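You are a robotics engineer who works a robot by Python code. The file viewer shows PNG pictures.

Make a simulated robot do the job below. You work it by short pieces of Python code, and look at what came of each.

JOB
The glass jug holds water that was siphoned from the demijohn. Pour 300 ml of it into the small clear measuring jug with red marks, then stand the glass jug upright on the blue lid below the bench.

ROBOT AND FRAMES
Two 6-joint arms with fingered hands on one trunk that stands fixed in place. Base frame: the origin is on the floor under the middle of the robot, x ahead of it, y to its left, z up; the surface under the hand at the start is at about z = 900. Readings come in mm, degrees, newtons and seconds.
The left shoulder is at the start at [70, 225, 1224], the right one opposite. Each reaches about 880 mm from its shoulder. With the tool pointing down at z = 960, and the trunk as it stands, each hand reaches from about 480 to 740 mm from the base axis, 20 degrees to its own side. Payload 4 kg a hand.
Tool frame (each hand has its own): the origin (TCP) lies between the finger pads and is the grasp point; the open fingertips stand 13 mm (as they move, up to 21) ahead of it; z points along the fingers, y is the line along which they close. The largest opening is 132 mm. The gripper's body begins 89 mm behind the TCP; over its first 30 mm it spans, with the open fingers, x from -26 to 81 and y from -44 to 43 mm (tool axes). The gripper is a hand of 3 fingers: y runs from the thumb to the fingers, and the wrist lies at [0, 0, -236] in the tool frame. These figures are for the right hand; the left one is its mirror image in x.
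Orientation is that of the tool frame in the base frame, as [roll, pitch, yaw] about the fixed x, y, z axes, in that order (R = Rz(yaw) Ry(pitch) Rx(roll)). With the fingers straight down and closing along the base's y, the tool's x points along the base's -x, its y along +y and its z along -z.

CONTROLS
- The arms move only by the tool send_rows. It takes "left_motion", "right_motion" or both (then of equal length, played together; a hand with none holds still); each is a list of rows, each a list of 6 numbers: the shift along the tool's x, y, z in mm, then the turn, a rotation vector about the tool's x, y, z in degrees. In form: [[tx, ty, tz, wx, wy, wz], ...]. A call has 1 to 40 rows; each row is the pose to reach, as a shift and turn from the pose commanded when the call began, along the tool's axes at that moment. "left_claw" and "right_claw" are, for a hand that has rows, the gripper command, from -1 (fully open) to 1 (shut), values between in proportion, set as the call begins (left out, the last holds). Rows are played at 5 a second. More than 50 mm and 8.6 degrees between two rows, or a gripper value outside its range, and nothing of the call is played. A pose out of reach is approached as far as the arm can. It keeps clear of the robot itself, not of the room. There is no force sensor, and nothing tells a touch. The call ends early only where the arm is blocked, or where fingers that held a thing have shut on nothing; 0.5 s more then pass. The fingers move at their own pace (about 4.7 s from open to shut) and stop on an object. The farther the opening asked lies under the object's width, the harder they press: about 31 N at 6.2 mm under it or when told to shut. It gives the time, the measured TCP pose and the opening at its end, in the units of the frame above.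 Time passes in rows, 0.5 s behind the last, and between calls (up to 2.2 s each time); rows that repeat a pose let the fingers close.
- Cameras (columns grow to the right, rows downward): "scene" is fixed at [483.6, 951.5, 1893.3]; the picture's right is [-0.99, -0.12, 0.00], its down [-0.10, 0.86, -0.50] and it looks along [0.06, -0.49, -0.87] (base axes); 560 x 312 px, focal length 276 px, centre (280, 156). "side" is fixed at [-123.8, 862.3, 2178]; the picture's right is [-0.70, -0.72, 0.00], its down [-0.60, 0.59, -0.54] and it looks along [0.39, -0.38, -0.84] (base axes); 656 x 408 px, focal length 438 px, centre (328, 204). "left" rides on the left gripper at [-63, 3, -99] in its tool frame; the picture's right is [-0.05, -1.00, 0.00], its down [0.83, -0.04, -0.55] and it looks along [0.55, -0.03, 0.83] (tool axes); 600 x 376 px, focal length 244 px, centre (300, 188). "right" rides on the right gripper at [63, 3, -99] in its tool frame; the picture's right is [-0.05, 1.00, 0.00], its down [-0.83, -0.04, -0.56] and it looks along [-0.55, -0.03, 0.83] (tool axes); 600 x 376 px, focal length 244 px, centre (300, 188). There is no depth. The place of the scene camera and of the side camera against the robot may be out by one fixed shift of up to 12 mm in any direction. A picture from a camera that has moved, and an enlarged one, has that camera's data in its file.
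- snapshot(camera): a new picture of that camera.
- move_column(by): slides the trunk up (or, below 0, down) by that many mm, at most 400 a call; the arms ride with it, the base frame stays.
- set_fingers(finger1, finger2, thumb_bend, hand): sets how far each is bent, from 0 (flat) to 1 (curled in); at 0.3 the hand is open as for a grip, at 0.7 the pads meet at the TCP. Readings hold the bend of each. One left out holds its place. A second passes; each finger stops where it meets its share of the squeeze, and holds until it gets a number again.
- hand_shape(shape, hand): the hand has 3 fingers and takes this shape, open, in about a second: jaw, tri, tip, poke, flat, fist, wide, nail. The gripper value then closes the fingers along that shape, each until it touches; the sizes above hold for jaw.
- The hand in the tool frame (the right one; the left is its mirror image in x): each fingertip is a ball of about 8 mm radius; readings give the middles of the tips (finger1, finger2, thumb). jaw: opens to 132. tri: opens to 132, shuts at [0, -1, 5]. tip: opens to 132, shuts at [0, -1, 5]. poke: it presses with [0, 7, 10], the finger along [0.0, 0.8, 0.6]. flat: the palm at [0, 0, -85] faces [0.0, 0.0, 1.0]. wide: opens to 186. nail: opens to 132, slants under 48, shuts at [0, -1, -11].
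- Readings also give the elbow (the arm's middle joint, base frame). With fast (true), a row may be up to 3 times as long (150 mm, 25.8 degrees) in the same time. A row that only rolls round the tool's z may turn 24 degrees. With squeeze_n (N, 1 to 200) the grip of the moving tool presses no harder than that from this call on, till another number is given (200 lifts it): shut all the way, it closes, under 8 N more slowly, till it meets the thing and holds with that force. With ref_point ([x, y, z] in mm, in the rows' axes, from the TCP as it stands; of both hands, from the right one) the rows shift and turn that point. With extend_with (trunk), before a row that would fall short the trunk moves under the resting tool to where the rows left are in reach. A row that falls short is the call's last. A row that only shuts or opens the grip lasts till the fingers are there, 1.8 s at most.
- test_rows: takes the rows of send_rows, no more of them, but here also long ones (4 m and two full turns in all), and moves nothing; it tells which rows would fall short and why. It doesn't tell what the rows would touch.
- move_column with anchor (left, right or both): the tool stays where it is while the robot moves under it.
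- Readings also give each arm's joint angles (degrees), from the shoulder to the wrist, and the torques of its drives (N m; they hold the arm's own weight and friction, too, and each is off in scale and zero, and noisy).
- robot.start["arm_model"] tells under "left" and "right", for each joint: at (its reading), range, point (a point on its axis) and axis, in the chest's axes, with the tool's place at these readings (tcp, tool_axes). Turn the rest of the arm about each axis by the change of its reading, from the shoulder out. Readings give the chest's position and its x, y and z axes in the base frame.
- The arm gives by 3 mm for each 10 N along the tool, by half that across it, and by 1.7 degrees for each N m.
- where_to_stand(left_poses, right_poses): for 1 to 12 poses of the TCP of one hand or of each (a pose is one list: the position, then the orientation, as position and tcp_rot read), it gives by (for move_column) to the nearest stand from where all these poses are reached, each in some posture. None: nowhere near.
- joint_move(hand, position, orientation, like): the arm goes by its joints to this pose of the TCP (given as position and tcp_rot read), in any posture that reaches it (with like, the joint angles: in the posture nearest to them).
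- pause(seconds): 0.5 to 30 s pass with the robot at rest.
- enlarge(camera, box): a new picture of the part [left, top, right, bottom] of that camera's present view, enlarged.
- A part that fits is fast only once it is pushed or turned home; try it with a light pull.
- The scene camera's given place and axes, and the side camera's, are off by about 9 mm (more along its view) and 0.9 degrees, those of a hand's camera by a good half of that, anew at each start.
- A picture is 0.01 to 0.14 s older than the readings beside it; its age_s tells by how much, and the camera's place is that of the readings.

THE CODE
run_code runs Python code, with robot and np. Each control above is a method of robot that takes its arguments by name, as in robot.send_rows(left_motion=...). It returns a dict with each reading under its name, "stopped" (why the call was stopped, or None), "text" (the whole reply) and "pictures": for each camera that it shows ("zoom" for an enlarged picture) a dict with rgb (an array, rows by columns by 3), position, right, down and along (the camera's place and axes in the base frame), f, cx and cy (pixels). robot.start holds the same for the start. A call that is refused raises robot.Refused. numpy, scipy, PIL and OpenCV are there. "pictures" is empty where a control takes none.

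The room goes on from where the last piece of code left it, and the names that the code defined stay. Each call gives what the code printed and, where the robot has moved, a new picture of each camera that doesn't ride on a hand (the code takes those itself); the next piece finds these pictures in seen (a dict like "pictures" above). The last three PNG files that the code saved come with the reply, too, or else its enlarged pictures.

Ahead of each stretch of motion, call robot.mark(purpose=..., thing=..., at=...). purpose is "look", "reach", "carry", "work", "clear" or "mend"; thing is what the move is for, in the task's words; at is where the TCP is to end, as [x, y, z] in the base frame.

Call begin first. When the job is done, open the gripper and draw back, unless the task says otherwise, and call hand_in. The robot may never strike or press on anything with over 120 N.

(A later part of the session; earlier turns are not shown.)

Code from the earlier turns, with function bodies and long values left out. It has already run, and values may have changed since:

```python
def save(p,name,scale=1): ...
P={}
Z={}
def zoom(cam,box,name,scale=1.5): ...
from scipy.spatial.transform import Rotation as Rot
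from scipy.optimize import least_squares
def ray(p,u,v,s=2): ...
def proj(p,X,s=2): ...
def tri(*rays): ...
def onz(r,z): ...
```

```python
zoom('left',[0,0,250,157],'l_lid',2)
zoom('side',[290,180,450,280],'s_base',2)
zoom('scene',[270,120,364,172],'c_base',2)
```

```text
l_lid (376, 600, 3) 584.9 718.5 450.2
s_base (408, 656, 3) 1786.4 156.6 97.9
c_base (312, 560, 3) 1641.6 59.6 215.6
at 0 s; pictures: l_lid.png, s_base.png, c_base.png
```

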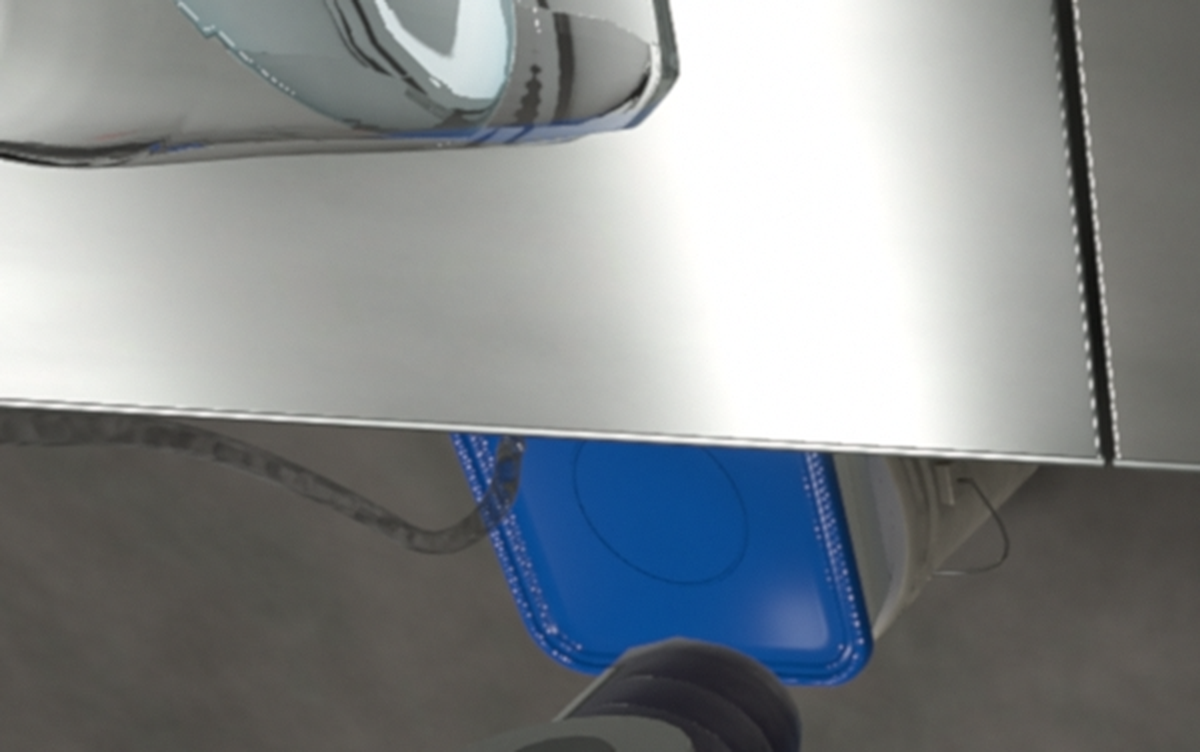

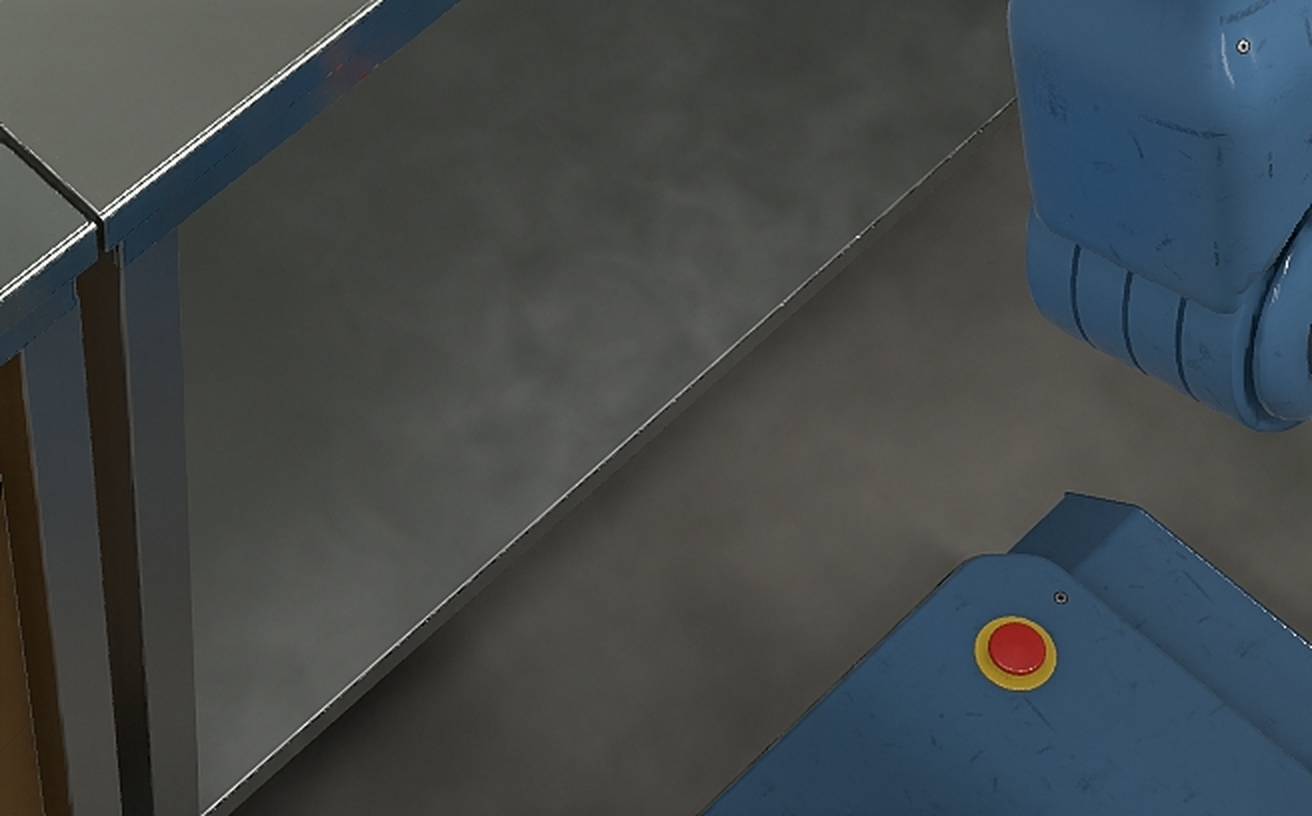

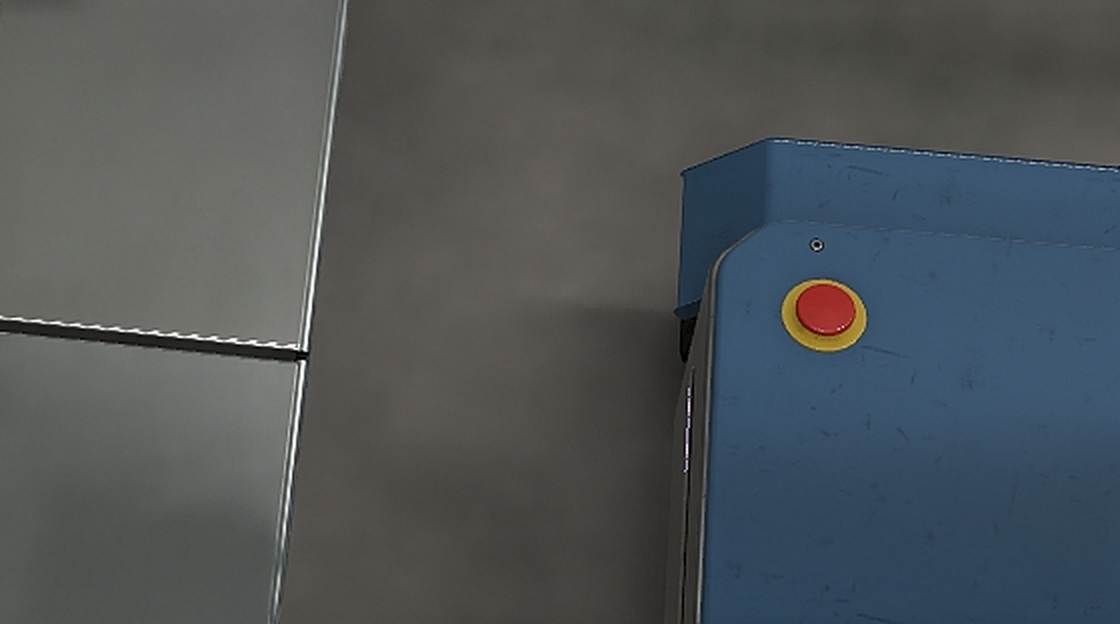

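```python
Z['l0']=P['left'];Z['r0']=P['right']
camof=lambda n:{'s':'side','c':'scene','l':'left','r':'right'}[n[0]]
cams=['side','scene','left','right']
CORR={c:np.zeros(6) for c in cams}
def corr(p,c6):
    R=np.stack([p['right'],p['down'],p['along']],1).astype(float)
    U,_,Vt=np.linalg.svd(R);R=U@Vt
    q=dict(p);q['position']=np.array(p['position'])+R@c6[:3]
    R2=R@Rot.from_rotvec(np.radians(c6[3:6])).as_matrix()
    q['right'],q['down'],q['along']=R2.T
    return q
def C(n): return corr(Z[n],CORR[camof(n)])
def Rm(rpy): return Rot.from_euler('xyz',rpy,degrees=True).as_matrix()
st=robot.start
def tips(r,h): return np.array(r[h+'_position'])+np.array(r[h+'_fingertips'])@Rm(r[h+'_tcp_rot']).T
LT=tips(st,'left');RT=tips(st,'right')
known=[('s_lh',435,632,LT[0]),('s_lh',500,684,LT[1]),('s_lh',906,348,LT[2]),('c_rh',636,238,LT[0]),('c_rh',706,244,LT[1]),
('s_rh',592,662,RT[0]),('s_rh',529,620,RT[1]),('s_rh',901,409,RT[2]),
('l0',288,308,LT[0]),('l0',328,391,LT[1]),('l0',955,385,LT[2]),('r0',920,297,RT[0]),('r0',884,379,RT[1]),('r0',272,370,RT[2])]
feat={
'd1':[('s_scale',669,493),('c_rh',533,499),('l_scale',961,95),('r_scale',759,355)],
'd2':[('s_scale',726,535),('c_rh',586,502),('l_scale',950,217),('r_scale',792,267)],
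'd3':[('s_scale',856,424),('c_rh',594,402),('l0',799,70),('r_scale',561,295)],
'd4':[('s_scale',801,383),('c_rh',542,400),('l0',807,30),('r_scale',536,381)],
'spot':[('s_scale',484,422),('c_rh',395,525),('r_scale',739,552)],
'seam':[('s_base',100,220),('c_base',304,356),('l_scale',189,579)],
'estop':[('s_base',1017,647),('c_base',826,308),('l0',738,264)],
'screw':[('s_base',1061,598),('c_base',817,245)],
'fender':[('s_base',1066,493),('c_base',682,174)],
'lid':[('s_lid',626,372),('c_lid',712,428),('l_lid',661,505)],
'hoseend':[('s_lid',510,299),('c_lid',664,440)],
'siphon':[('c_lid',319,155),('s_hose',331,106)],
'gsp':[('c_glass',505,337),('s_glass',470,270)],
'bowl':[('s_lh',1123,513),('c_rh',518,107),('r0',786,276)],
'cap1':[('s_rh',137,382),('r0',606,596)],
'cap2':[('s_rh',417,207),('r0',401,600)],
}
def ang(p,u,v,X):
    return (proj(p,X)[0]-np.array([u,v]))/2/p['f']
def bundle(feat,known,zk={}):
    names=list(feat)
    X0=np.array([tri(*[ray(C(n),u,v) for n,u,v in feat[k]])[0] for k in names])
    def res(x,show=False):
        cc={c:x[6*i:6*i+6] for i,c in enumerate(cams)}
        X=x[24:].reshape(-1,3);out=[]
        for c in cams:
            s=np.array([9,9,12,.6,.6,.6]) if c in('side','scene') else np.array([3,3,4,.35,.35,.35])
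            out+=list(cc[c]/s)
        for n,u,v,K in known:
            p=corr(Z[n],cc[camof(n)]);d=np.linalg.norm(K-p['position'])
            e=ang(p,u,v,K)*d;out+=list(e/1.5)
            if show:print('known',n,e)
        for k,Xi in zip(names,X):
            es=[]
            for n,u,v in feat[k]:
                p=corr(Z[n],cc[camof(n)]);d=np.linalg.norm(Xi-p['position'])
                e=ang(p,u,v,Xi)*d;s=np.hypot(0.4 if k not in('bowl','gsp','lid') else 1.5,0.7*d/p['f']);out+=list(e/s);es.append(e)
            if k in zk: out.append((Xi[2]-zk[k][0])/zk[k][1])
            if show:print(k,Xi,np.array(es).ravel())
        return np.array(out)
    s=least_squares(res,np.r_[np.concatenate([CORR[c] for c in cams]),X0.ravel()],loss='soft_l1')
    res(s.x,True)
    for i,c in enumerate(cams): CORR[c]=s.x[6*i:6*i+6];print(c,np.round(CORR[c],2).tolist())
    return dict(zip(names,s.x[24:].reshape(-1,3)))
FX=bundle(feat,known,{'seam':(899,4)})
```

```text
known s_lh [-0.3 -0.2]
known s_lh [0.5 0.3]
known s_lh [0.7 0. ]
known c_rh [-0.6 -0.6]
known c_rh [ 0.6 -0.6]
known s_rh [0.  0.5]
known s_rh [-1.3  0.4]
known s_rh [ 0.6 -1.8]
known l0 [ 1.5 -0.9]
known l0 [-0.9  0.9]
known l0 [-0.6 -0.4]
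known r0 [-0.9 -0.5]
known r0 [0.7 1.3]
known r0 [ 3.  -0.8]
d1 [623.  154.1 920.2] [ 0.2 -0.1  0.3  0.1 -0.1 -0.1 -0.   0.2]
d2 [599.3 152.4 919.7] [ 0.4 -0.1 -0.2 -0.1 -0.4 -0.  -0.1  0.1]
d3 [603.7  93.1 919.3] [-0.  -0.  -0.7  0.1  0.8  0.1  0.1 -0.3]
d4 [627.1  94.6 919.9] [-0.5 -0.   0.1 -0.3  0.4 -0.3 -0.  -0.4]
spot [683.3 176.  919.6] [ 0.1 -0.1  0.2  0.3  0.   0.1]
seam [501.9 346.8 901.3] [-0.7  0.2 -0.1 -0.1  0.3  0.2]
estop [221.3 -91.3 274. ] [ 0.1 -0.1 -0.1  0.2  0.3  1.8]
screw [ 225.5 -139.5  264.5] [ 0.1 -0.1  0.   0.1]
fender [ 291.5 -259.4  148.8] [-0.   0.1 -0.  -0.1]
lid [378.4 726.3 567. ] [ 1.  -0.   0.7  0.2 -0.6 -0.8]
hoseend [432.5 753.3 637.6] [-0.1  0.2 -0.  -0.7]
siphon [ 635.7  747.  1364.7] [ 0.   0.1  0.1 -0.1]
gsp [ 631.7  536.7 1119.3] [ 0.   0.1  0.  -0.1]
bowl [658.4 -69.6 942.3] [-0.3  0.2  2.3  0.3 -0.4  3.6]
cap1 [ 769.5 -229.9 1160.3] [ 0.   0.1 -0.1  0.3]
cap2 [ 769.7 -359.6 1159.3] [-0.   0.1 -0.2  0.2]
side [5.81, -5.93, 14.45, -0.12, 0.6, -0.53]
scene [1.03, -14.27, 39.84, -0.48, -0.5, 0.13]
left [-6.12, -3.87, 6.23, 0.1, -0.37, -0.06]
right [1.22, -0.06, 2.75, -0.05, -0.16, -0.31]
at 0 s; pictures: none, as the robot has not moved
```

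```python
def fitcircle(obs,x0,zfix=None):
    def res(x):
        z=x[2] if zfix is None else zfix
        return np.array([np.linalg.norm(onz(ray(C(n),u,v),z)[:2]-x[:2])-x[3] for n,pts in obs.items() for u,v in pts])
    s=least_squares(res,x0);return s.x,s.fun
mrim={'s_meas':[(620,128),(700,140),(760,172),(797,215),(808,265),(795,325),(730,393),(660,425),(590,436),(480,166),(430,208),(400,262)],
'c_meas':[(540,77),(620,88),(680,122),(715,180),(718,225),(700,280),(670,318),(450,98),(380,148),(345,205),(338,250),(350,300)]}
print(fitcircle(mrim,[770,370,1060,60]))
mbase={'c_meas':[(600,597),(680,583),(730,543),(757,495),(540,588)],'s_meas':[(836,600),(820,650),(785,685)]}
print(fitcircle(mbase,[770,370,900,50],900))
grim={'s_glass':[(610,75),(680,92),(722,130),(735,175),(715,235),(660,280),(590,295),(540,85),(480,130),(457,190)],'c_glass':[(540,98),(610,112),(650,150),(664,200),(645,258),(600,298),(470,115),(420,165),(404,215),(415,262)]}
print(fitcircle(grim,[630,500,1120,40]))
gbase={'s_glass':[(750,763),(675,756),(612,721),(812,728),(858,672)],'l_lid':[(678,72),(635,126)],'c_both':[(648,612),(680,590),(565,608)]}
print(fitcircle(gbase,[630,500,900,50],900))
def T(*a): return tri(*[ray(C(n),u,v) for n,u,v in a])
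print('meas spout',T(('c_meas',472,416),('s_meas',398,403)))
print('g handle end',T(('c_glass',597,240),('s_glass',835,318)))
print('g handle top',T(('c_glass',580,58),('s_glass',805,105)))
print('m handle end',T(('c_meas',660,210),('s_meas',902,378)))
print('m handle top',T(('c_meas',605,22),('s_meas',858,142)))
print('kink',T(('c_lid',695,376),('s_lid',560,206),('l_lid',428,542)))
print('demijohn bottom foot',T(('c_lid',345,197),('s_hose',372,172)))
```

```text
(array([ 799.3,  348.6, 1045.8,   58.4]), array([-1.1, -1. , -0.8, -0.3, -0.5,  0.2,  0.1,  0.3,  0.4, -0.5, -0.2,  0.1,  0.7,  0.5,  0.7,  0.3, -0.1, -0.3, -0.7,  1. ,  0.8,  0.5,  0.1, -0.2]))
(array([798.8, 348.2, 900. ,  48.9]), array([-1.1,  0.4, -0.2,  0.2,  0.7, -0.4,  0.4, -0.1]))
(array([ 630.5,  498.4, 1120.9,   34.3]), array([-0.5, -0.7, -0.4,  0. ,  0.7,  1.1,  0.2,  1. ,  0.6,  0.1, -0.3,  0.7,  0.4, -0.1, -0.9, -1.4, -0.1, -0.6, -0. ,  0.2]))
(array([632.2, 497.7, 900. ,  39.9]), array([ 0.8, -1.1, -0.5, -1.3, -0.8,  0. ,  0.6, -0.8,  2.3,  0.8]))
meas spout (array([ 798.8,  420.4, 1049.3]), array([0., 0.]))
g handle end (array([ 632.5,  440.9, 1003.9]), array([0.4, 0.4]))
g handle top (array([ 630.5,  436.3, 1097.3]), array([0.3, 0.3]))
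m handle end (array([799.7, 254.3, 927.9]), array([0.6, 0.6]))
m handle top (array([ 798.2,  257.6, 1035.1]), array([0.1, 0.1]))
kink (array([412.1, 713.8, 765. ]), array([2.7, 4.6, 3.6]))
demijohn bottom foot (array([ 635.7,  746.4, 1301. ]), array([0.6, 0.6]))
at 0 s; pictures: none, as the robot has not moved
```

```python
G=np.array([631,498.2]);M=np.array([799.1,348.5])
def sil(n,u,v,c):
    o,d=ray(C(n),u,v)
    t=((c-o[:2])@d[:2])/(d[:2]@d[:2]);X=o+t*d
    return round(float(np.cross(d[:2]/np.linalg.norm(d[:2]),X[:2]-c)),1),round(float(X[2]-900),1)
print('glass sil')
for n,pts in {'s_glass':[(466,335),(475,390),(500,465),(530,548),(565,645),(873,600),(850,500),(828,400),(805,305),(785,250),(748,230),(470,282)],
 'c_glass':[(398,310),(410,385),(455,535),(478,595),(721,550),(716,450),(710,350),(705,280),(690,235),(668,250)],'l_lid':[(100,167),(300,155),(500,144),(560,140)]}.items():
    print(n,[sil(n,u,v,G) for u,v in pts])
def oncyl(n,u,v,c,rf,near=True):
    o,d=ray(C(n),u,v)
    ts=np.linspace(50,2500,50000);X=o+ts[:,None]*d
    f=np.linalg.norm(X[:,:2]-c,axis=1)-rf(X[:,2]-900)
    i=np.where(np.diff(np.sign(f))!=0)[0]
    return X[i[0 if near else -1]] if len(i) else None
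print('meas sil',[sil('s_meas',u,v,M) for u,v in[(836,580),(828,470),(819,350),(518,635),(480,545),(450,470)]],[sil('c_meas',u,v,M) for u,v in[(760,460),(745,350),(730,260),(490,540),(440,450),(385,360)]])
rf=lambda z:49+z*8.5/146
for nm,u,v in [('1000',703,466),('875',697,498),('750',713,522),('625',708,554),('500',724,579),('375',718,612),('250',735,639),('125',735,672)]:
    print(nm,oncyl('s_meas',u,v,M,rf))
for n,u,v in [('s_glass',680,621),('s_glass',760,600),('s_glass',620,614),('c_glass',600,566),('c_glass',680,535),('l_lid',515,40),('l_lid',503,100)]:
    print('water',oncyl(n,u,v,G,lambda z:41+0*z))
# hose
hs=[(372,85),(410,70),(455,63),(500,78),(540,110),(575,155),(605,212),(630,270),(655,335),(680,395),(703,455),(722,515),(745,580),(770,640),(797,700)]
hc=np.array([(330,110),(345,70),(365,42),(400,32),(430,45),(455,75),(490,122),(530,175),(570,225),(600,270),(620,305),(650,338),(695,376)],float)
hcd=np.concatenate([np.linspace(hc[i],hc[i+1],30) for i in range(len(hc)-1)])
HOSE=[]
for u,v in hs:
    c=[tri(ray(C('s_hose'),u,v),ray(C('c_lid'),*q)) for q in hcd]
    e=np.array([x[1][0] for x in c]);idx=[i for i in range(1,len(e)-1) if e[i]<=e[i-1] and e[i]<e[i+1] and e[i]<4]
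    print((u,v),[(c[i][0],round(e[i],1)) for i in idx])
```

```text
glass sil
s_glass [(41.8, 176.0), (44.1, 152.7), (44.1, 117.8), (43.6, 77.0), (43.0, 26.7), (-42.6, 6.9), (-42.8, 58.7), (-43.2, 107.5), (-43.1, 151.5), (-41.3, 176.4), (-33.4, 187.6), (36.8, 196.2)]
c_glass [(40.9, 186.5), (43.2, 143.9), (42.3, 41.9), (40.4, -6.0), (-39.4, -8.4), (-41.2, 65.3), (-42.5, 130.6), (-43.1, 172.1), (-40.3, 197.3), (-34.0, 189.6)]
l_lid [(43.1, 163.5), (42.2, 114.8), (41.1, 45.7), (40.5, 18.6)]
meas sil [(-48.7, -4.1), (-52.3, 47.9), (-56.0, 101.5), (49.5, 0.8), (53.3, 45.9), (55.9, 81.6)] [(-48.7, -11.5), (-53.7, 55.5), (-56.6, 105.8), (48.2, -6.0), (51.6, 54.6), (56.1, 110.8)]
1000 [ 744.5  360.9 1020.3]
875 [ 746.1  364.1 1007.4]
750 [746.  360.7 993.9]
625 [747.6 363.6 980.4]
500 [747.6 360.2 965.9]
375 [749.3 363.5 951.8]
250 [749.3 359.8 935.7]
125 [750.6 361.4 919.9]
water [599.5 524.4 979.5]
water [590.5 504.6 978.6]
water [612.3 534.7 979.6]
water [617.8 537.  979.7]
water [596.8 520.8 971.9]
water [613.5 461.1 978.1]
water [601.  470.3 975.9]
(372, 85) [(array([ 563.1,  734.4, 1439.5]), np.float64(0.1))]
(410, 70) [(array([ 636.4,  699.8, 1355.3]), np.float64(0.1)), (array([ 635.5,  699.5, 1356.7]), np.float64(0.5)), (array([ 580.9,  710.7, 1415.2]), np.float64(0.1))]
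(455, 63) [(array([ 609.5,  681.5, 1370.2]), np.float64(0.0))]
(500, 78) [(array([ 620.6,  659.9, 1326.6]), np.float64(0.7))]
(540, 110) [(array([ 671.4,  631.7, 1222.7]), np.float64(0.0)), (array([ 660.2,  632. , 1239.5]), np.float64(3.8)), (array([ 616.2,  646.9, 1288.9]), np.float64(0.0)), (array([ 610.5,  649.6, 1294.4]), np.float64(1.5))]
(575, 155) [(array([ 707.8,  612.1, 1117.2]), np.float64(0.1)), (array([ 606.8,  641.2, 1245.6]), np.float64(0.1)), (array([ 602.2,  644.7, 1249.2]), np.float64(3.0))]
(605, 212) [(array([ 594.5,  641.8, 1195.3]), np.float64(0.1))]
(630, 270) [(array([ 578.6,  646.9, 1147.7]), np.float64(0.1))]
(655, 335) [(array([ 559.1,  654.5, 1094.8]), np.float64(0.3))]
(680, 395) [(array([ 538.5,  661.9, 1043.6]), np.float64(0.1)), (array([ 533.1,  666.4, 1050.4]), np.float64(3.6))]
(703, 455) [(array([519.3, 669.9, 987.2]), np.float64(0.2))]
(722, 515) [(array([499.9, 680.9, 929.8]), np.float64(0.2))]
(745, 580) [(array([475.2, 692.4, 866.3]), np.float64(0.1))]
(770, 640) [(array([445.2, 702.6, 813.1]), np.float64(0.1))]
(797, 700) []
at 0 s; pictures: none, as the robot has not moved
```

```python
AM=robot.start['arm_model']['left']
q0=np.array(AM['at']);PT=np.array(AM['point']);AX=np.array(AM['axis']);RG=np.array(AM['range'])
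CH=np.array(st['chest position']);CA=np.array(st['chest axes']).T
def fk(q,dz=0,full=False):
    R=np.eye(3);t=np.zeros(3);pts=[]
    for i in range(7):
        pts.append(R@PT[i]+t)
        if np.linalg.norm(AX[i])<.5: continue
        Ri=Rot.from_rotvec(AX[i]/np.linalg.norm(AX[i])*np.radians(q[i]-q0[i])).as_matrix()
        t=R@(PT[i]-Ri@PT[i])+t;R=R@Ri
    p=CA@(R@np.array(AM['tcp'])+t)+CH+[0,0,dz];Rt=CA@R@np.array(AM['tool_axes']).T
    if full: return p,Rt,np.array(pts)@CA.T+CH+[0,0,dz]
    return p,Rt
print(fk(np.array(st['left_joint angles']),0,True)); print(np.round(fk(q0)[1],3).tolist())
r=robot.snapshot(camera='side'); print(r['text'])
```

```text
(array([ 523.4,  224.2, 1251.3]), array([[-1.,  0.,  0.],
       [ 0.,  1.,  0.],
       [-0.,  0., -1.]]), array([[  69.8,  154.2, 1224.7],
       [  69.8,  224.2, 1224.7],
       [ 101. ,  224.2, 1316.3],
       [ 202.1,  224.1, 1520.4],
       [ 307.6,  224.1, 1530. ],
       [ 519.3,  224.1, 1487.6],
       [ 520.2,  224.1, 1432.7]]))
[[-1.0, -0.0, 0.018], [0.0, 1.0, -0.0], [-0.018, -0.0, -1.0]]
taken
at 0 s; pictures: none, as the robot has not moved
```

```python
CA=Rot.from_rotvec([0,0.0385,0]).as_matrix();CH=np.array([547.8,223.8,1240.3])-CA@np.array(AM['tcp']);print(CH)
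IDX=[0,1,3,4,5,6]
def ik(p,R,qi,dz=0,lim=False):
    def res(x):
        q=np.zeros(7);q[IDX]=x;pp,RR=fk(q,dz)
        return np.r_[pp-p,300*Rot.from_matrix(RR@R.T).as_rotvec()]
    s=least_squares(res,np.array(qi,float)[IDX],method='lm')
    q=np.zeros(7);q[IDX]=s.x
    return q,np.linalg.norm(s.fun)
R0=np.array([[0,0,1],[0,1,0],[-1,0,0]],float) # columns x=-Z,y=+Y,z=+X
def Rz(a): return Rot.from_euler('z',a,degrees=True).as_matrix()
def Rx(a): return Rot.from_euler('x',a,degrees=True).as_matrix()
def Ry(a): return Rot.from_euler('y',a,degrees=True).as_matrix()
for pitch in [0,15]:
  for dz in [0,-150]:
    print('pitch',pitch,'dz',dz)
    Rg=Ry(pitch)@R0
    for qi in ([110,30,0,80,0,70,90],[110,30,0,80,140,-70,-60]):
        q,e=ik(np.array([636,498,975]),Rg,qi,dz);print(' grasp',q,round(e,1),fk(q,dz,True)[2][3])
        for yaw in [0,-20,-40]:
            qq=q
            for tilt in [0,50,92]:
                Rj=Rz(yaw)@Rx(-tilt);lip=np.array([799,348,1075+max(0,75-tilt)*2.5])+Rz(yaw)@[0,-28-max(0,50-tilt)*2,0]
                p=lip-Rj@np.array([0,38.5,145]);qq,e=ik(p,Rj@Rg,qq,dz);print('   ',yaw,tilt,p,qq,round(e,1))
```

```text
[  47.2   -1.2 1223.2]
pitch 0 dz 0
 grasp [114.5  56.4   0.   94.2 -55.   69.   86.3] 0.0 [ 269.7  492.4 1266.1]
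    0 0 [ 799.   181.5 1117.5] [125.   -7.3   0.   93.5   7.   59.6  90.5] 0.0
    0 50 [ 799.   184.2 1073.8] [118.5  -6.5   0.   90.4   6.5  63.  140. ] 0.0
    0 92 [ 799.   176.4 1118.5] [125.1  -8.2   0.   93.4   7.9  59.3 182.6] 0.0
    -20 0 [ 742.1  191.5 1117.5] [129.1  10.2   0.  103.9 -30.7  66.4  96.3] 0.0
    -20 50 [ 743.   194.1 1073.8] [122.1  10.    0.  100.6 -30.5  70.  145.5] 0.0
    -20 92 [ 740.3  186.8 1118.5] [129.4   9.3   0.  104.5 -29.8  66.7 188.3] 0.0
    -40 0 [ 692.   220.5 1117.5] [130.8  30.4   0.  100.6 -72.4  63.4 106.5] 0.0
    -40 50 [ 693.7  222.5 1073.8] [123.2  28.7   0.   96.9 -70.6  68.1 154.8] 0.0
    -40 92 [ 688.7  216.6 1118.5] [131.4  30.2   0.  101.7 -71.9  63.4 197.7] 0.0
 grasp [114.5  56.4   0.   94.2 125.  -69.  -93.7] 0.0 [ 269.6  492.4 1266. ]
    0 0 [ 799.   181.5 1117.5] [125.   -7.3   0.   93.5 187.  -59.6 -89.5] 0.0
    0 50 [ 799.   184.2 1073.8] [118.5  -6.5   0.   90.4 186.5 -63.1 -39.9] 0.0
    0 92 [ 799.   176.4 1118.5] [125.1  -8.2   0.   93.4 187.9 -59.4   2.6] 0.0
    -20 0 [ 742.1  191.5 1117.5] [129.1  10.2   0.  103.9 149.3 -66.4 -83.7] 0.0
    -20 50 [ 743.   194.1 1073.8] [122.1  10.    0.  100.6 149.5 -70.1 -34.5] 0.0
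    -20 92 [ 740.3  186.8 1118.5] [129.4   9.3   0.  104.5 150.2 -66.7   8.3] 0.0
    -40 0 [ 692.   220.5 1117.5] [130.8  30.4   0.  100.6 107.6 -63.4 -73.5] 0.0
    -40 50 [ 693.7  222.5 1073.8] [123.2  28.7   0.   96.9 109.4 -68.1 -25.2] 0.0
    -40 92 [ 688.7  216.6 1118.5] [131.4  30.2   0.  101.7 108.1 -63.4  17.7] 0.0
pitch 0 dz -150
 grasp [162.6  90.    0.  105.3 -52.4  25.   49.8] 22.9 [ 122.2  546.4 1063.2]
    0 0 [ 799.   181.5 1117.5] [144.4  -7.6   0.   96.    6.7  42.7  91.2] 0.0
    0 50 [ 799.   184.2 1073.8] [139.3  -7.2   0.   96.6   6.4  48.4 141.1] 0.0
    0 92 [ 799.   176.4 1118.5] [144.5  -8.5   0.   95.8   7.5  42.4 183.3] 0.0
    -20 0 [ 742.1  191.5 1117.5] [150.3  10.7   0.  106.4 -34.4  48.9 104.1] 0.0
    -20 50 [ 743.   194.1 1073.8] [144.6  11.3   0.  106.7 -33.3  54.2 150.9] 0.0
    -20 92 [ 740.3  186.8 1118.5] [150.6   9.8   0.  106.9 -33.5  49.1 196.2] 0.0
    -40 0 [ 692.   220.5 1117.5] [ 221.7  148.     0.   103.1 -104.6  -56.8   68.7] 0.0
    -40 50 [ 693.7  222.5 1073.8] [ 215.6  147.5    0.   103.1 -101.8  -52.4  113.5] 0.0
    -40 92 [ 688.7  216.6 1118.5] [ 221.5  148.2    0.   104.1 -105.4  -56.9  161.7] 0.0
 grasp [ 162.6   90.     0.   105.3  127.6  -25.  -130.2] 22.9 [ 122.2  546.4 1063.1]
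    0 0 [ 799.   181.5 1117.5] [144.3  -7.6   0.   96.  186.7 -42.7 -88.8] 0.0
    0 50 [ 799.   184.2 1073.8] [139.3  -7.2   0.   96.6 186.4 -48.4 -38.9] 0.0
    0 92 [ 799.   176.4 1118.5] [144.5  -8.5   0.   95.8 187.5 -42.4   3.3] 0.0
    -20 0 [ 742.1  191.5 1117.5] [150.3  10.7   0.  106.5 145.6 -48.9 -75.9] 0.0
    -20 50 [ 743.   194.1 1073.8] [144.6  11.3   0.  106.7 146.7 -54.2 -29.1] 0.0
    -20 92 [ 740.3  186.8 1118.5] [150.6   9.8   0.  107.  146.5 -49.1  16.2] 0.0
    -40 0 [ 692.   220.5 1117.5] [ 152.8   32.1    0.   103.1  279.3   48.4 -237.6] 0.0
    -40 50 [ 693.7  222.5 1073.8] [ 147.    32.5    0.   103.1  281.7   52.1 -193.2] 0.0
    -40 92 [ 688.7  216.6 1118.5] [ 153.4   31.8    0.   104.1  280.    48.2 -146.3] 0.0
pitch 15 dz 0
 grasp [132.6  67.9   0.  100.2 -55.4  38.3  74.7] 0.0 [ 204.6  522.6 1280.7]
    0 0 [ 799.   181.5 1117.5] [132.6  -7.3   0.   93.9   6.7  37.4  90.8] 0.0
    0 50 [ 799.   184.2 1073.8] [123.5   1.2   0.   91.5 -16.1  50.3 148.6] 0.0
    0 92 [ 799.   176.4 1118.5] [124.    2.3   0.   91.7 -19.5  60.5 190.7] 0.0
    -20 0 [ 742.1  191.5 1117.5] [137.5   9.7   0.  104.7 -34.8  44.5 101.5] 0.0
    -20 50 [ 743.   194.1 1073.8] [126.2  16.8   0.   96.  -54.3  55.1 157.4] 0.0
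    -20 92 [ 740.3  186.8 1118.5] [126.5  17.8   0.   95.3 -56.   65.  199. ] 0.0
    -40 0 [ 692.   220.5 1117.5] [139.7  30.2   0.  102.1 -82.   43.8 117. ] 0.0
    -40 50 [ 693.7  222.5 1073.8] [125.3  29.9   0.   88.  -92.9  61.3 173.4] 0.0
    -40 92 [ 688.7  216.6 1118.5] [125.1  30.1   0.   86.6 -90.8  71.7 214.4] 0.0
 grasp [ 132.6   67.9    0.   100.2  124.5  -38.4 -105.3] 0.0 [ 204.6  522.7 1280.7]
    0 0 [ 799.   181.5 1117.5] [132.6  -7.3   0.   93.9 186.7 -37.4 -89.2] 0.0
    0 50 [ 799.   184.2 1073.8] [123.5   1.2   0.   91.6 163.9 -50.3 -31.4] 0.0
    0 92 [ 799.   176.4 1118.5] [124.    2.3   0.   91.7 160.4 -60.5  10.7] 0.0
    -20 0 [ 742.1  191.5 1117.5] [137.5   9.8   0.  104.7 145.2 -44.5 -78.5] 0.0
    -20 50 [ 743.   194.1 1073.8] [126.2  16.8   0.   96.  125.7 -55.1 -22.7] 0.0
    -20 92 [ 740.3  186.8 1118.5] [126.5  17.8   0.   95.3 124.  -65.1  19. ] 0.0
    -40 0 [ 692.   220.5 1117.5] [139.7  30.2   0.  102.1  98.  -43.8 -63. ] 0.0
    -40 50 [ 693.7  222.5 1073.8] [125.3  29.9   0.   88.   87.1 -61.3  -6.6] 0.0
    -40 92 [ 688.7  216.6 1118.5] [125.1  30.1   0.   86.6  89.1 -71.8  34.4] 0.0
pitch 15 dz -150
 grasp [175.   90.    0.  105.6  30.7  18.9 -29.5] 28.3 [ 123.6  546.4 1069.4]
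    0 0 [ 799.   181.5 1117.5] [149.1  -7.    0.   91.3   6.6  18.3  90.5] 0.0
    0 50 [ 799.   184.2 1073.8] [142.7   1.3   0.   94.4 -21.5  34.7 155.8] 0.0
    0 92 [ 799.   176.4 1118.5] [143.1   2.4   0.   94.3 -23.7  44.9 197.4] 0.0
    -20 0 [ 742.1  191.5 1117.5] [155.8   9.2   0.  102.1 -50.1  27.2 121.7] 0.0
    -20 50 [ 743.   194.1 1073.8] [146.6  17.7   0.   98.9 -64.4  41.3 172.3] 0.0
    -20 92 [ 740.3  186.8 1118.5] [146.6  18.6   0.   97.9 -63.   51.1 212. ] 0.0
    -40 0 [ 692.   220.5 1117.5] [158.1  28.6   0.   99.5  78.2 -35.6 -33.3] 0.0
    -40 50 [ 693.7  222.5 1073.8] [145.8  31.5   0.   90.9  75.  -53.2  12.6] 0.0
    -40 92 [ 688.7  216.6 1118.5] [145.3  31.5   0.   89.3  80.8 -62.7  51.2] 0.0
 grasp [ 175.    90.     0.   105.6  210.7  -19.  -209.5] 28.3 [ 123.6  546.4 1069.5]
    0 0 [ 799.   181.5 1117.5] [149.1  -7.    0.   91.3 186.5 -18.3 -89.5] 0.0
    0 50 [ 799.   184.2 1073.8] [142.7   1.3   0.   94.5 158.5 -34.7 -24.2] 0.0
    0 92 [ 799.   176.4 1118.5] [143.1   2.4   0.   94.3 156.3 -44.9  17.4] 0.0
    -20 0 [ 742.1  191.5 1117.5] [155.8   9.3   0.  102.2 129.9 -27.2 -58.4] 0.0
    -20 50 [ 743.   194.1 1073.8] [146.6  17.8   0.   98.9 115.6 -41.3  -7.8] 0.0
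    -20 92 [ 740.3  186.8 1118.5] [146.6  18.6   0.   97.9 117.  -51.1  32. ] 0.0
    -40 0 [ 692.   220.5 1117.5] [ 158.1   28.6    0.    99.5  258.2   35.6 -213.4] 0.0
    -40 50 [ 693.7  222.5 1073.8] [ 145.8   31.5    0.    91.   255.    53.2 -167.4] 0.0
    -40 92 [ 688.7  216.6 1118.5] [ 145.3   31.5    0.    89.3  260.8   62.7 -128.8] 0.0
at 0 s; pictures: none, as the robot has not moved
```

```python
for nm,pts in {'outer':[(655,126),(890,385),(605,653),(371,385)],'edges':[(520,232),(780,230),(760,528),(470,528)],'flat':[(660,168),(845,380),(603,607),(415,378)],'ring':[(630,277),(720,360),(620,466),(531,380)]}.items():
    print(nm,[onz(ray(C('s_lid'),u,v),568)[:2] for u,v in pts])
print('sealer',T(('s_lh',200,352),('r0',865,484)),T(('s_lh',235,138),('r0',868,540)))
def inlim(q): return bool(np.all((q>=RG[:,0]-1e-6)&(q<=RG[:,1]+1e-6)))
for dz in [0,-100,-150,-200,-250]:
    for yaw in [0,20,35,50,65,80]:
        q,e=ik(np.array([345,700,643]),Rz(yaw)@R0,[60,40,0,50,125,-80,-94],dz)
        print(dz,yaw,q,round(e,1),inlim(q),fk(q,dz,True)[2][3])
```

```text
outer [array([480.6, 623.3]), array([269.3, 624.2]), array([269. , 829.5]), array([472.9, 835.1])]
edges [array([484.9, 720.5]), array([380.8, 610.8]), array([260.7, 727.6]), array([371.5, 842.3])]
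flat [array([458.4, 637.5]), array([289.1, 640.7]), array([288.2, 815.6]), array([458.9, 814.9])]
ring [array([419.8, 691.1]), array([346.9, 684.4]), array([340.3, 762.1]), array([412.5, 768.5])]
sealer (array([941.6,  80.4, 913.7]), array([0.4, 0.4])) (array([947.7,  52.6, 987.7]), array([2.1, 2.1]))
0 0 [  9.9  39.6   0.   10.7 174.5 -84.  -51.1] 84.7 False [102.2 429.4 972.4]
0 20 [ 11.   34.6   0.   10.7 191.  -76.  -57. ] 47.5 False [110.  406.8 955.8]
0 35 [ 13.3  30.7   0.   10.7 204.9 -70.6 -64.5] 25.9 False [123.3 388.2 945.1]
0 50 [ 17.   26.9   0.   10.7 220.6 -66.3 -74.9] 12.5 False [143.5 369.9 937.8]
0 65 [ 21.6  23.9   0.   10.7 237.8 -64.2 -87.4] 9.1 False [169.1 354.3 935.9]
0 80 [  26.8   21.9    0.    10.7  254.9  -64.6 -100. ] 16.4 False [196.6 344.2 940. ]
-100 0 [ 10.4  45.    0.   10.7 173.4 -91.  -45.8] 26.2 False [101.2 452.  892.8]
-100 20 [ 30.5  42.4   0.   39.7 176.6 -94.9 -54.2] 0.0 False [184.4 441.5 900.5]
-100 35 [ 43.3  40.9   0.   57.  184.2 -94.4 -60.6] 0.0 False [235.6 434.8 921.8]
-100 50 [ 51.3  37.6   0.   65.  197.8 -90.6 -65.6] 0.0 False [271.  420.6 936.1]
-100 65 [ 56.7  33.5   0.   66.9 214.5 -84.8 -71.4] 0.0 False [298.7 401.7 945.8]
-100 80 [ 59.5  29.5   0.   62.8 233.2 -78.5 -80.4] 0.0 False [317.3 382.6 950.1]
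-150 0 [ 16.3  48.7   0.   17.8 168.5 -97.5 -43.8] 0.0 False [120.7 466.1 859.3]
-150 20 [  47.2   51.1    0.    59.8  161.4 -102.5  -59.6] 0.0 True [218.9 474.8 910.6]
-150 35 [  57.1   49.8    0.    72.6  171.4 -100.1  -65.9] 0.0 False [249.7 470.1 931.2]
-150 50 [ 63.9  46.    0.   79.4 187.  -96.6 -69.8] 0.0 False [279.3 455.8 943.4]
-150 65 [ 68.6  40.7   0.   81.  205.6 -91.3 -73.3] 0.0 False [308.1 434.2 951.2]
-150 80 [ 71.4  35.4   0.   77.5 225.4 -84.6 -79.4] 0.0 False [331.2 410.5 955.5]
-200 0 [  43.6   58.7    0.    47.9  142.6 -108.2  -53. ] 0.0 True [185.  499.3 878.6]
-200 20 [  64.3   63.5    0.    73.4  142.3 -102.3  -69.1] 0.0 True [208.8 512.4 930.9]
-200 35 [  73.1   63.2    0.    84.7  153.7 -100.   -77. ] 0.0 True [222.9 511.7 949.2]
-200 50 [ 133.3  121.6    0.    91.1  117.   -64.9 -125.9] 0.0 True [-11.3 498.5 886.8]
-200 65 [ 144.4  129.2    0.    92.6  125.9  -71.7 -142.8] 0.0 True [ -4.2 473.7 841.3]
-200 80 [ 83.2  43.    0.   89.3 217.  -90.8 -82.6] 0.0 False [323.1 444.  960.4]
-250 0 [  67.6   73.     0.    62.   115.8 -103.2  -62.6] 0.0 True [168.1 532.3 907.6]
-250 20 [ 96.1  90.    0.   81.8 109.2 -83.4 -84. ] 7.2 True [ 96.3 546.4 942.8]
-250 35 [100.9  90.    0.   92.1 125.5 -84.5 -97.4] 10.7 True [ 98.8 546.4 943.1]
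-250 50 [ 107.9   90.     0.   100.4  141.9  -87.8 -109.5] 2.6 True [102.4 546.4 943.9]
-250 65 [ 133.   112.4    0.   102.5  140.2  -83.1 -137.5] 0.0 True [ 22.5 522.1 868.3]
-250 80 [ 96.5  53.8   0.   99.2 206.4 -97.3 -91.3] 0.0 False [286.2 484.2 960.9]
at 0 s; pictures: none, as the robot has not moved
```

```python
CMD=[np.array(st['left_position'],float),Rm(st['left_tcp_rot'])]
def rows_of(poses,cmd=None):
    p0,Rc=cmd or CMD
    return [[float(a) for a in np.r_[Rc.T@(p-p0),np.degrees(Rot.from_matrix(Rc.T@R).as_rotvec())]] for p,R in poses]
def steps(poses,cmd=None):
    ps=[tuple(cmd or CMD)]+list(poses)
    return np.array([(np.linalg.norm(b[0]-a[0]),np.degrees(Rot.from_matrix(a[1].T@b[1]).magnitude())) for a,b in zip(ps,ps[1:])])
def ease(n):
    s=np.arange(1,n+1)/n;return 0.25*s+0.75*(3*s**2-2*s**3)
def bez(P,s):
    P=[np.array(p,float) for p in P]
    while len(P)>1:P=[a+(b-a)*s for a,b in zip(P,P[1:])]
    return P[0]
for x in [500,520,540,560,600,636]:
    print(x,ik(np.array([x,498,976]),R0,[114,56,0,94,125,-69,-94]))
qs=np.array(st['left_joint angles'])
qp,_=ik(np.array([545,498,976]),R0,[114,56,0,94,125,-69,-94])
for s in np.linspace(0,1,11):
    p,R=fk(qs+(qp-qs)*s);print(round(s,1),p,np.round(R[:,2],2).tolist(),np.round(R[:,1],2).tolist())
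```

```text
500 (array([ 124. ,   90. ,    0. ,  105.8,   99.5,  -62.5, -108.4]), np.float64(37.30441075230458))
520 (array([ 127.4,   90. ,    0. ,  105.3,  100.6,  -58.1, -108.6]), np.float64(28.04472678985128))
540 (array([ 130.7,   90. ,    0. ,  104.9,  101.7,  -53.8, -108.9]), np.float64(17.85752426846381))
560 (array([ 133.8,   90. ,    0. ,  104.4,  102.8,  -49.6, -109.2]), np.float64(6.771141501097089))
600 (array([ 120.7,   67.6,    0. ,  100.1,  117.1,  -64.7, -100.3]), np.float64(2.6162971458521797e-13))
636 (array([114.8,  56.6,   0. ,  94.3, 124.9, -68.8, -93.9]), np.float64(3.993123301628719e-13))
0.0 [ 547.8  223.8 1240.4] [-0.0, 0.0, -1.0] [0.0, 1.0, 0.0]
0.1 [ 549.7  209.3 1212.1] [-0.03, -0.31, -0.95] [0.23, 0.92, -0.31]
0.2 [ 555.6  199.  1197. ] [-0.01, -0.59, -0.81] [0.42, 0.73, -0.54]
0.3 [ 566.7  198.6 1190.7] [0.07, -0.79, -0.61] [0.59, 0.52, -0.62]
0.4 [ 582.1  212.2 1187.3] [0.19, -0.91, -0.38] [0.72, 0.39, -0.57]
0.5 [ 598.8  241.2 1180.3] [0.36, -0.92, -0.15] [0.8, 0.39, -0.46]
0.6 [ 612.8  284.1 1164.1] [0.54, -0.84, 0.03] [0.8, 0.5, -0.33]
0.7 [ 619.1  337.2 1134.8] [0.72, -0.68, 0.14] [0.69, 0.68, -0.23]
0.8 [ 613.1  394.8 1090.9] [0.87, -0.47, 0.18] [0.49, 0.86, -0.16]
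0.9 [ 591.7  449.9 1033.6] [0.96, -0.23, 0.14] [0.24, 0.97, -0.09]
1.0 [553.2 495.9 966.3] [1.0, 0.01, 0.03] [-0.01, 1.0, -0.0]
at 0 s; pictures: none, as the robot has not moved
```

```python
def jpath(poses,q,dz=0,show=True):
    Q=[]
    for i,(p,R) in enumerate(poses):
        q,e=ik(p,R,q,dz);Q.append(q)
        if show:print(i,p,q,round(e,1),inlim(q))
    return np.array(Q)
ZG=975
pre=np.r_[G-100*np.array([np.cos(np.radians(12)),np.sin(np.radians(12))]),ZG+3]
n=20
poses=[]
for s in ease(n):
    p=bez([CMD[0],[545,300,1200],[485,445,1000],pre],s)
    R=Rz(12*s**3)@Ry(90*(1-s))@R0@Rx(14*np.sin(np.pi*s))
    poses.append((p,R))
print(steps(poses).max(0))
Q=jpath(poses,qs)
print(robot.test_rows(left_motion=rows_of(poses))['text'])
```

```text
[31.8  6.3]
0 [ 547.6  228.  1238. ] [162.5   1.1   0.   84.8  -0.3 -75.   89.7] 0.0 True
1 [ 547.1  234.7 1233.8] [164.3   3.    0.   88.1  -0.9 -70.9  89.2] 0.0 True
2 [ 546.   244.1 1227.1] [166.6   6.    0.   92.6  -2.1 -65.5  88.7] 0.0 True
3 [ 544.3  256.1 1217.7] [169.3  10.2   0.   97.9  -4.6 -58.8  88.4] 0.0 True
4 [ 541.7  270.5 1205.1] [172.1  16.3   0.  103.8  -9.4 -51.4  89. ] 0.0 False
5 [ 538.4  287.2 1189.2] [175.1  24.9   0.  109.9 -18.5 -43.9  92.3] 0.0 False
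6 [ 534.4  305.7 1170.4] [178.7  37.2   0.  115.8 -35.5 -38.7 100.8] 0.0 False
7 [ 530.   325.6 1149.1] [184.3  56.1   0.  121.2 -62.2 -41.3 115. ] 0.0 False
8 [ 525.5  346.3 1126.1] [197.5  90.    0.  124.  -91.3 -65.3 122.5] 10.6 False
9 [ 521.4  367.  1102.3] [192.3  90.    0.  123.6 -97.6 -59.1 123. ] 41.9 False
10 [ 517.9  387.2 1078.8] [ 185.5   90.     0.   123.9 -107.7  -51.5  127.3] 69.0 False
11 [ 515.6  406.  1056.5] [ 176.1   90.     0.   125.4 -127.1  -43.1  140.2] 88.8 False
12 [ 514.6  423.  1036.4] [ 162.    90.     0.   127.1 -164.4  -37.4  169.4] 96.8 False
13 [ 515.   437.8 1019.1] [ 147.8   90.     0.   125.  -204.   -39.5  201.5] 90.3 False
14 [ 516.7  450.1 1005.1] [ 139.5   90.     0.   121.7 -224.4  -45.5  218.3] 74.7 False
15 [519.7 459.8 994.5] [ 135.3   90.     0.   119.6 -232.6  -51.2  225.3] 56.4 False
16 [523.3 467.1 987. ] [ 133.1   90.     0.   118.4 -235.9  -55.7  228.2] 38.7 False
17 [527.2 472.2 982.1] [ 132.    90.     0.   117.9 -237.1  -59.   229.3] 23.4 False
18 [530.7 475.6 979.4] [ 131.5   90.     0.   117.6 -237.5  -61.3  229.7] 11.4 False
19 [533.2 477.4 978. ] [ 131.4   90.     0.   117.6 -237.5  -62.7  229.8] 3.7 False
left hand would fall short: row 6, 7, 8, 9, 10, 11, 12, 13, 14, 15, 16, 17, 18, 19, 20 (row 6: joint 1 at its end (1 is at the shoulder); short by 3.0 mm and 1.0 degrees; another posture of the arm reaches the last pose; with extend_with the robot looks for a place from which the rows are in reach)
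left fingertips at the last pose, as now bent (base frame): [[521.0, 552.0, 989.0], [521.0, 552.0, 965.0], [551.0, 406.0, 977.0]]
at 0 s; pictures: scene, side
```

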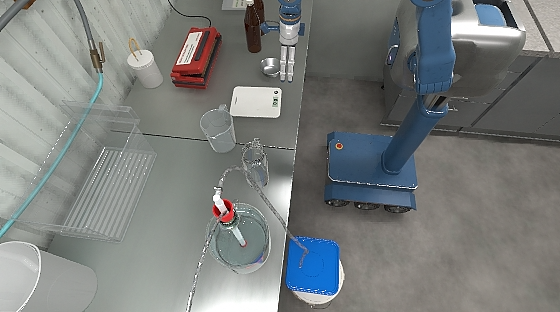

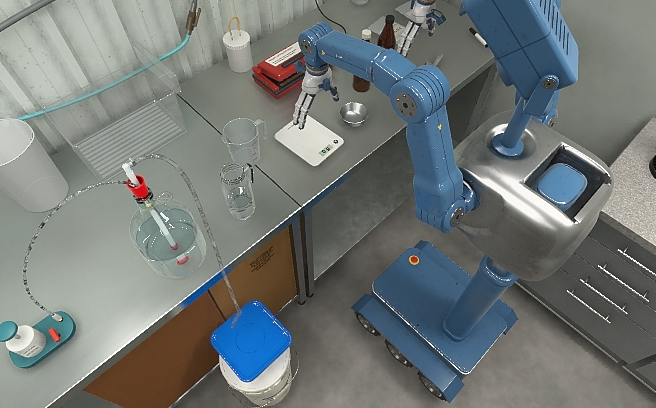

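```python
# fast FK
AXn=[a/np.linalg.norm(a) if np.linalg.norm(a)>.5 else None for a in AX]
def rod(a,t):
    K=np.array([[0,-a[2],a[1]],[a[2],0,-a[0]],[-a[1],a[0],0]]);return np.eye(3)+np.sin(t)*K+(1-np.cos(t))*K@K
TCP0=np.array(AM['tcp']);TA0=np.array(AM['tool_axes']).T
def fk(q,dz=0,full=False):
    R=np.eye(3);t=np.zeros(3);pts=[]
    for i in range(7):
        if full: pts.append(R@PT[i]+t)
        if AXn[i] is None: continue
        Ri=rod(AXn[i],np.radians(q[i]-q0[i]))
        t=R@(PT[i]-Ri@PT[i])+t;R=R@Ri
    p=CA@(R@TCP0+t)+CH+[0,0,dz];Rt=CA@R@TA0
    if full: return p,Rt,np.array(pts)@CA.T+CH+[0,0,dz]
    return p,Rt
print('crossing, branch B')
for dz in [0,70]:
  for y in [260,320,380,440]:
    for yaw in [-15,0,15]:
        q,e=ik(np.array([445,y,995]),Rz(yaw)@R0,[100,30,0,130,140,-100,-94],dz)
        print(dz,y,yaw,q,round(e,1),inlim(q))
print('pour, branch A')
for g in [20,30,40,50]:
    Rg=Rz(g)@R0
    for yaw in [-10,0,10,20]:
        qq=np.array([120,0,0,90,20,60,90.]);o=[]
        for tilt in [40,60,75,85,95]:
            Rj=Rz(yaw)@Rx(-tilt);lip=np.array([799,348,1075+max(0,75-tilt)*2.5])+Rz(yaw)@[0,-28-max(0,50-tilt)*2,0]
            p=lip-Rj@np.array([0,38.5,145]);qq,e=ik(p,Rj@Rg,qq,0)
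            if tilt in(60,95):o+=[qq,round(e,1),inlim(qq)]
        print(g,yaw,*o)
```

```text
crossing, branch B
0 260 -15 [ 114.8   77.9    0.   139.8  105.4  -72.4 -136.5] 0.0 True
0 260 0 [ 100.2   25.1    0.   143.5  147.6 -128.6 -115.9] 0.0 False
0 260 15 [ 100.7  -16.7    0.   143.   219.5 -125.   -61.5] 0.0 False
0 320 -15 [ 118.    90.     0.   131.3   95.8  -63.3 -129.2] 30.2 True
0 320 0 [ 115.9   84.9    0.   140.5  112.5  -78.2 -141.8] 0.0 True
0 320 15 [ 101.3   23.5    0.   142.8  169.  -132.3 -101.6] 0.0 False
0 380 -15 [ 117.    90.     0.   119.9   88.3  -66.5 -115.9] 55.0 True
0 380 0 [ 116.9   90.     0.   132.2  107.6  -74.8 -135.1] 31.2 True
0 380 15 [ 113.3   73.8    0.   139.9  127.4  -98.4 -136.8] 0.0 True
0 440 -15 [ 116.7   90.     0.   106.    80.3  -69.7 -100. ] 69.7 True
0 440 0 [ 116.    90.     0.   121.1  102.8  -75.4 -123.4] 56.2 True
0 440 15 [ 119.    90.     0.   131.9  119.8  -83.8 -138.1] 27.9 True
70 260 -15 [  92.1   39.6    0.   127.6  119.9 -109.9 -121.7] 0.0 True
70 260 0 [  87.5   15.2    0.   130.8  159.2 -132.6 -103.5] 0.0 False
70 260 15 [  88.3  -10.3    0.   130.4  213.  -128.4  -68.6] 0.0 False
70 320 -15 [  99.7   63.9    0.   122.9  103.6  -88.9 -120. ] 0.0 True
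70 320 0 [  91.2   40.     0.   128.3  133.1 -118.3 -116.9] 0.0 False
70 320 15 [  88.5   14.4    0.   130.2  180.8 -132.7  -88.8] 0.0 False
70 380 -15 [ 113.3   90.     0.   115.2   84.8  -64.6 -111. ] 6.8 True
70 380 0 [  99.2   65.4    0.   123.6  115.1  -96.4 -120.4] 0.0 True
70 380 15 [  91.9   38.7    0.   127.7  151.3 -123.4 -107.3] 0.0 False
70 440 -15 [113.   90.    0.  104.1  79.4 -67.8 -98.8] 18.8 True
70 440 0 [ 112.    90.     0.   115.6   99.2  -72.3 -117.2] 8.6 True
70 440 15 [  99.3   62.9    0.   123.2  130.8 -104.4 -116.9] 0.0 True
pour, branch A
20 -10 [130.8  -9.1   0.   99.6   7.8  42.6 150.4] 0.0 True [138.4   0.6   0.   99.7 -20.8  33.7 198.2] 0.0 False
20 0 [126.9 -14.4   0.   89.3  31.2  37.2 138. ] 0.0 True [135.3  -6.4   0.   92.8   2.3  28.7 188.5] 0.0 False
20 10 [120.9 -16.7   0.   75.1  58.1  36.  116.6] 0.0 True [130.8 -10.8   0.   82.7  32.7  24.7 167.5] 0.0 True
20 20 [111.6 -16.7   0.   55.3  82.2  41.3  92.9] 0.0 True [124.2 -12.9   0.   68.8  67.5  26.4 137.9] 0.0 True
30 -10 [133.8 -12.5   0.   96.5  21.5  28.1 141.6] 0.0 True [140.7   0.6   0.   95.  -37.9  18.5 215.1] 0.0 False
30 0 [128.8 -16.3   0.   84.5  55.3  25.8 116.8] 0.0 True [137.2  -5.5   0.   88.   -5.6  12.2 195.1] 0.0 False
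30 10 [121.2 -17.4   0.   68.2  86.9  31.6  89.2] 0.0 True [132.3  -9.3   0.   77.7  59.8  10.5 138.8] 0.0 True
30 20 [109.1 -16.6   0.   43.8 106.2  44.1  68.6] 0.0 True [125.3 -11.2   0.   63.6 103.2  19.7 101.2] 0.0 True
40 -10 [134.9 -14.9   0.   90.8  55.3  16.1 110.9] 0.0 True [ 140.8    0.3    0.    87.8 -103.8   11.2  281. ] 0.0 False
40 0 [128.5 -17.    0.   76.7  97.   22.9  76.3] 0.0 True [136.9  -4.5   0.   80.3 209.    5.9 -20.6] 0.0 False
40 10 [118.8 -17.    0.   57.3 116.2  36.6  59.7] 0.0 True [131.4  -7.5   0.   69.5 153.3  12.7  43.9] 0.0 True
40 20 [ 95.  -15.5   0.   10.7 126.3  59.7  40.2] 0.7 True [123.6  -9.1   0.   54.3 144.4  25.5  58.7] 0.0 True
50 -10 [133.8 -16.    0.   82.3 117.3  17.9  50.3] 0.0 True [138.7  -0.1   0.   77.9 207.2  22.8 -29.8] 0.0 False
50 0 [125.5 -16.8   0.   65.6 129.7  32.4  43.3] 0.0 True [134.2  -3.6   0.   69.4 190.   23.6  -2.4] 0.0 False
50 10 [ 82.6 -15.2   0.  -18.  137.4  72.2  16.6] 0.0 False [ 81.5  -5.4   0.  -35.8 173.   76.3  16. ] 0.0 False
50 20 [ 97.  -14.8   0.   10.7 134.2  65.4  35.1] 26.4 True [ 90.6  -6.7   0.  -16.5 165.7  68.3  29.2] 0.0 False
at 0 s; pictures: none, as the robot has not moved
```

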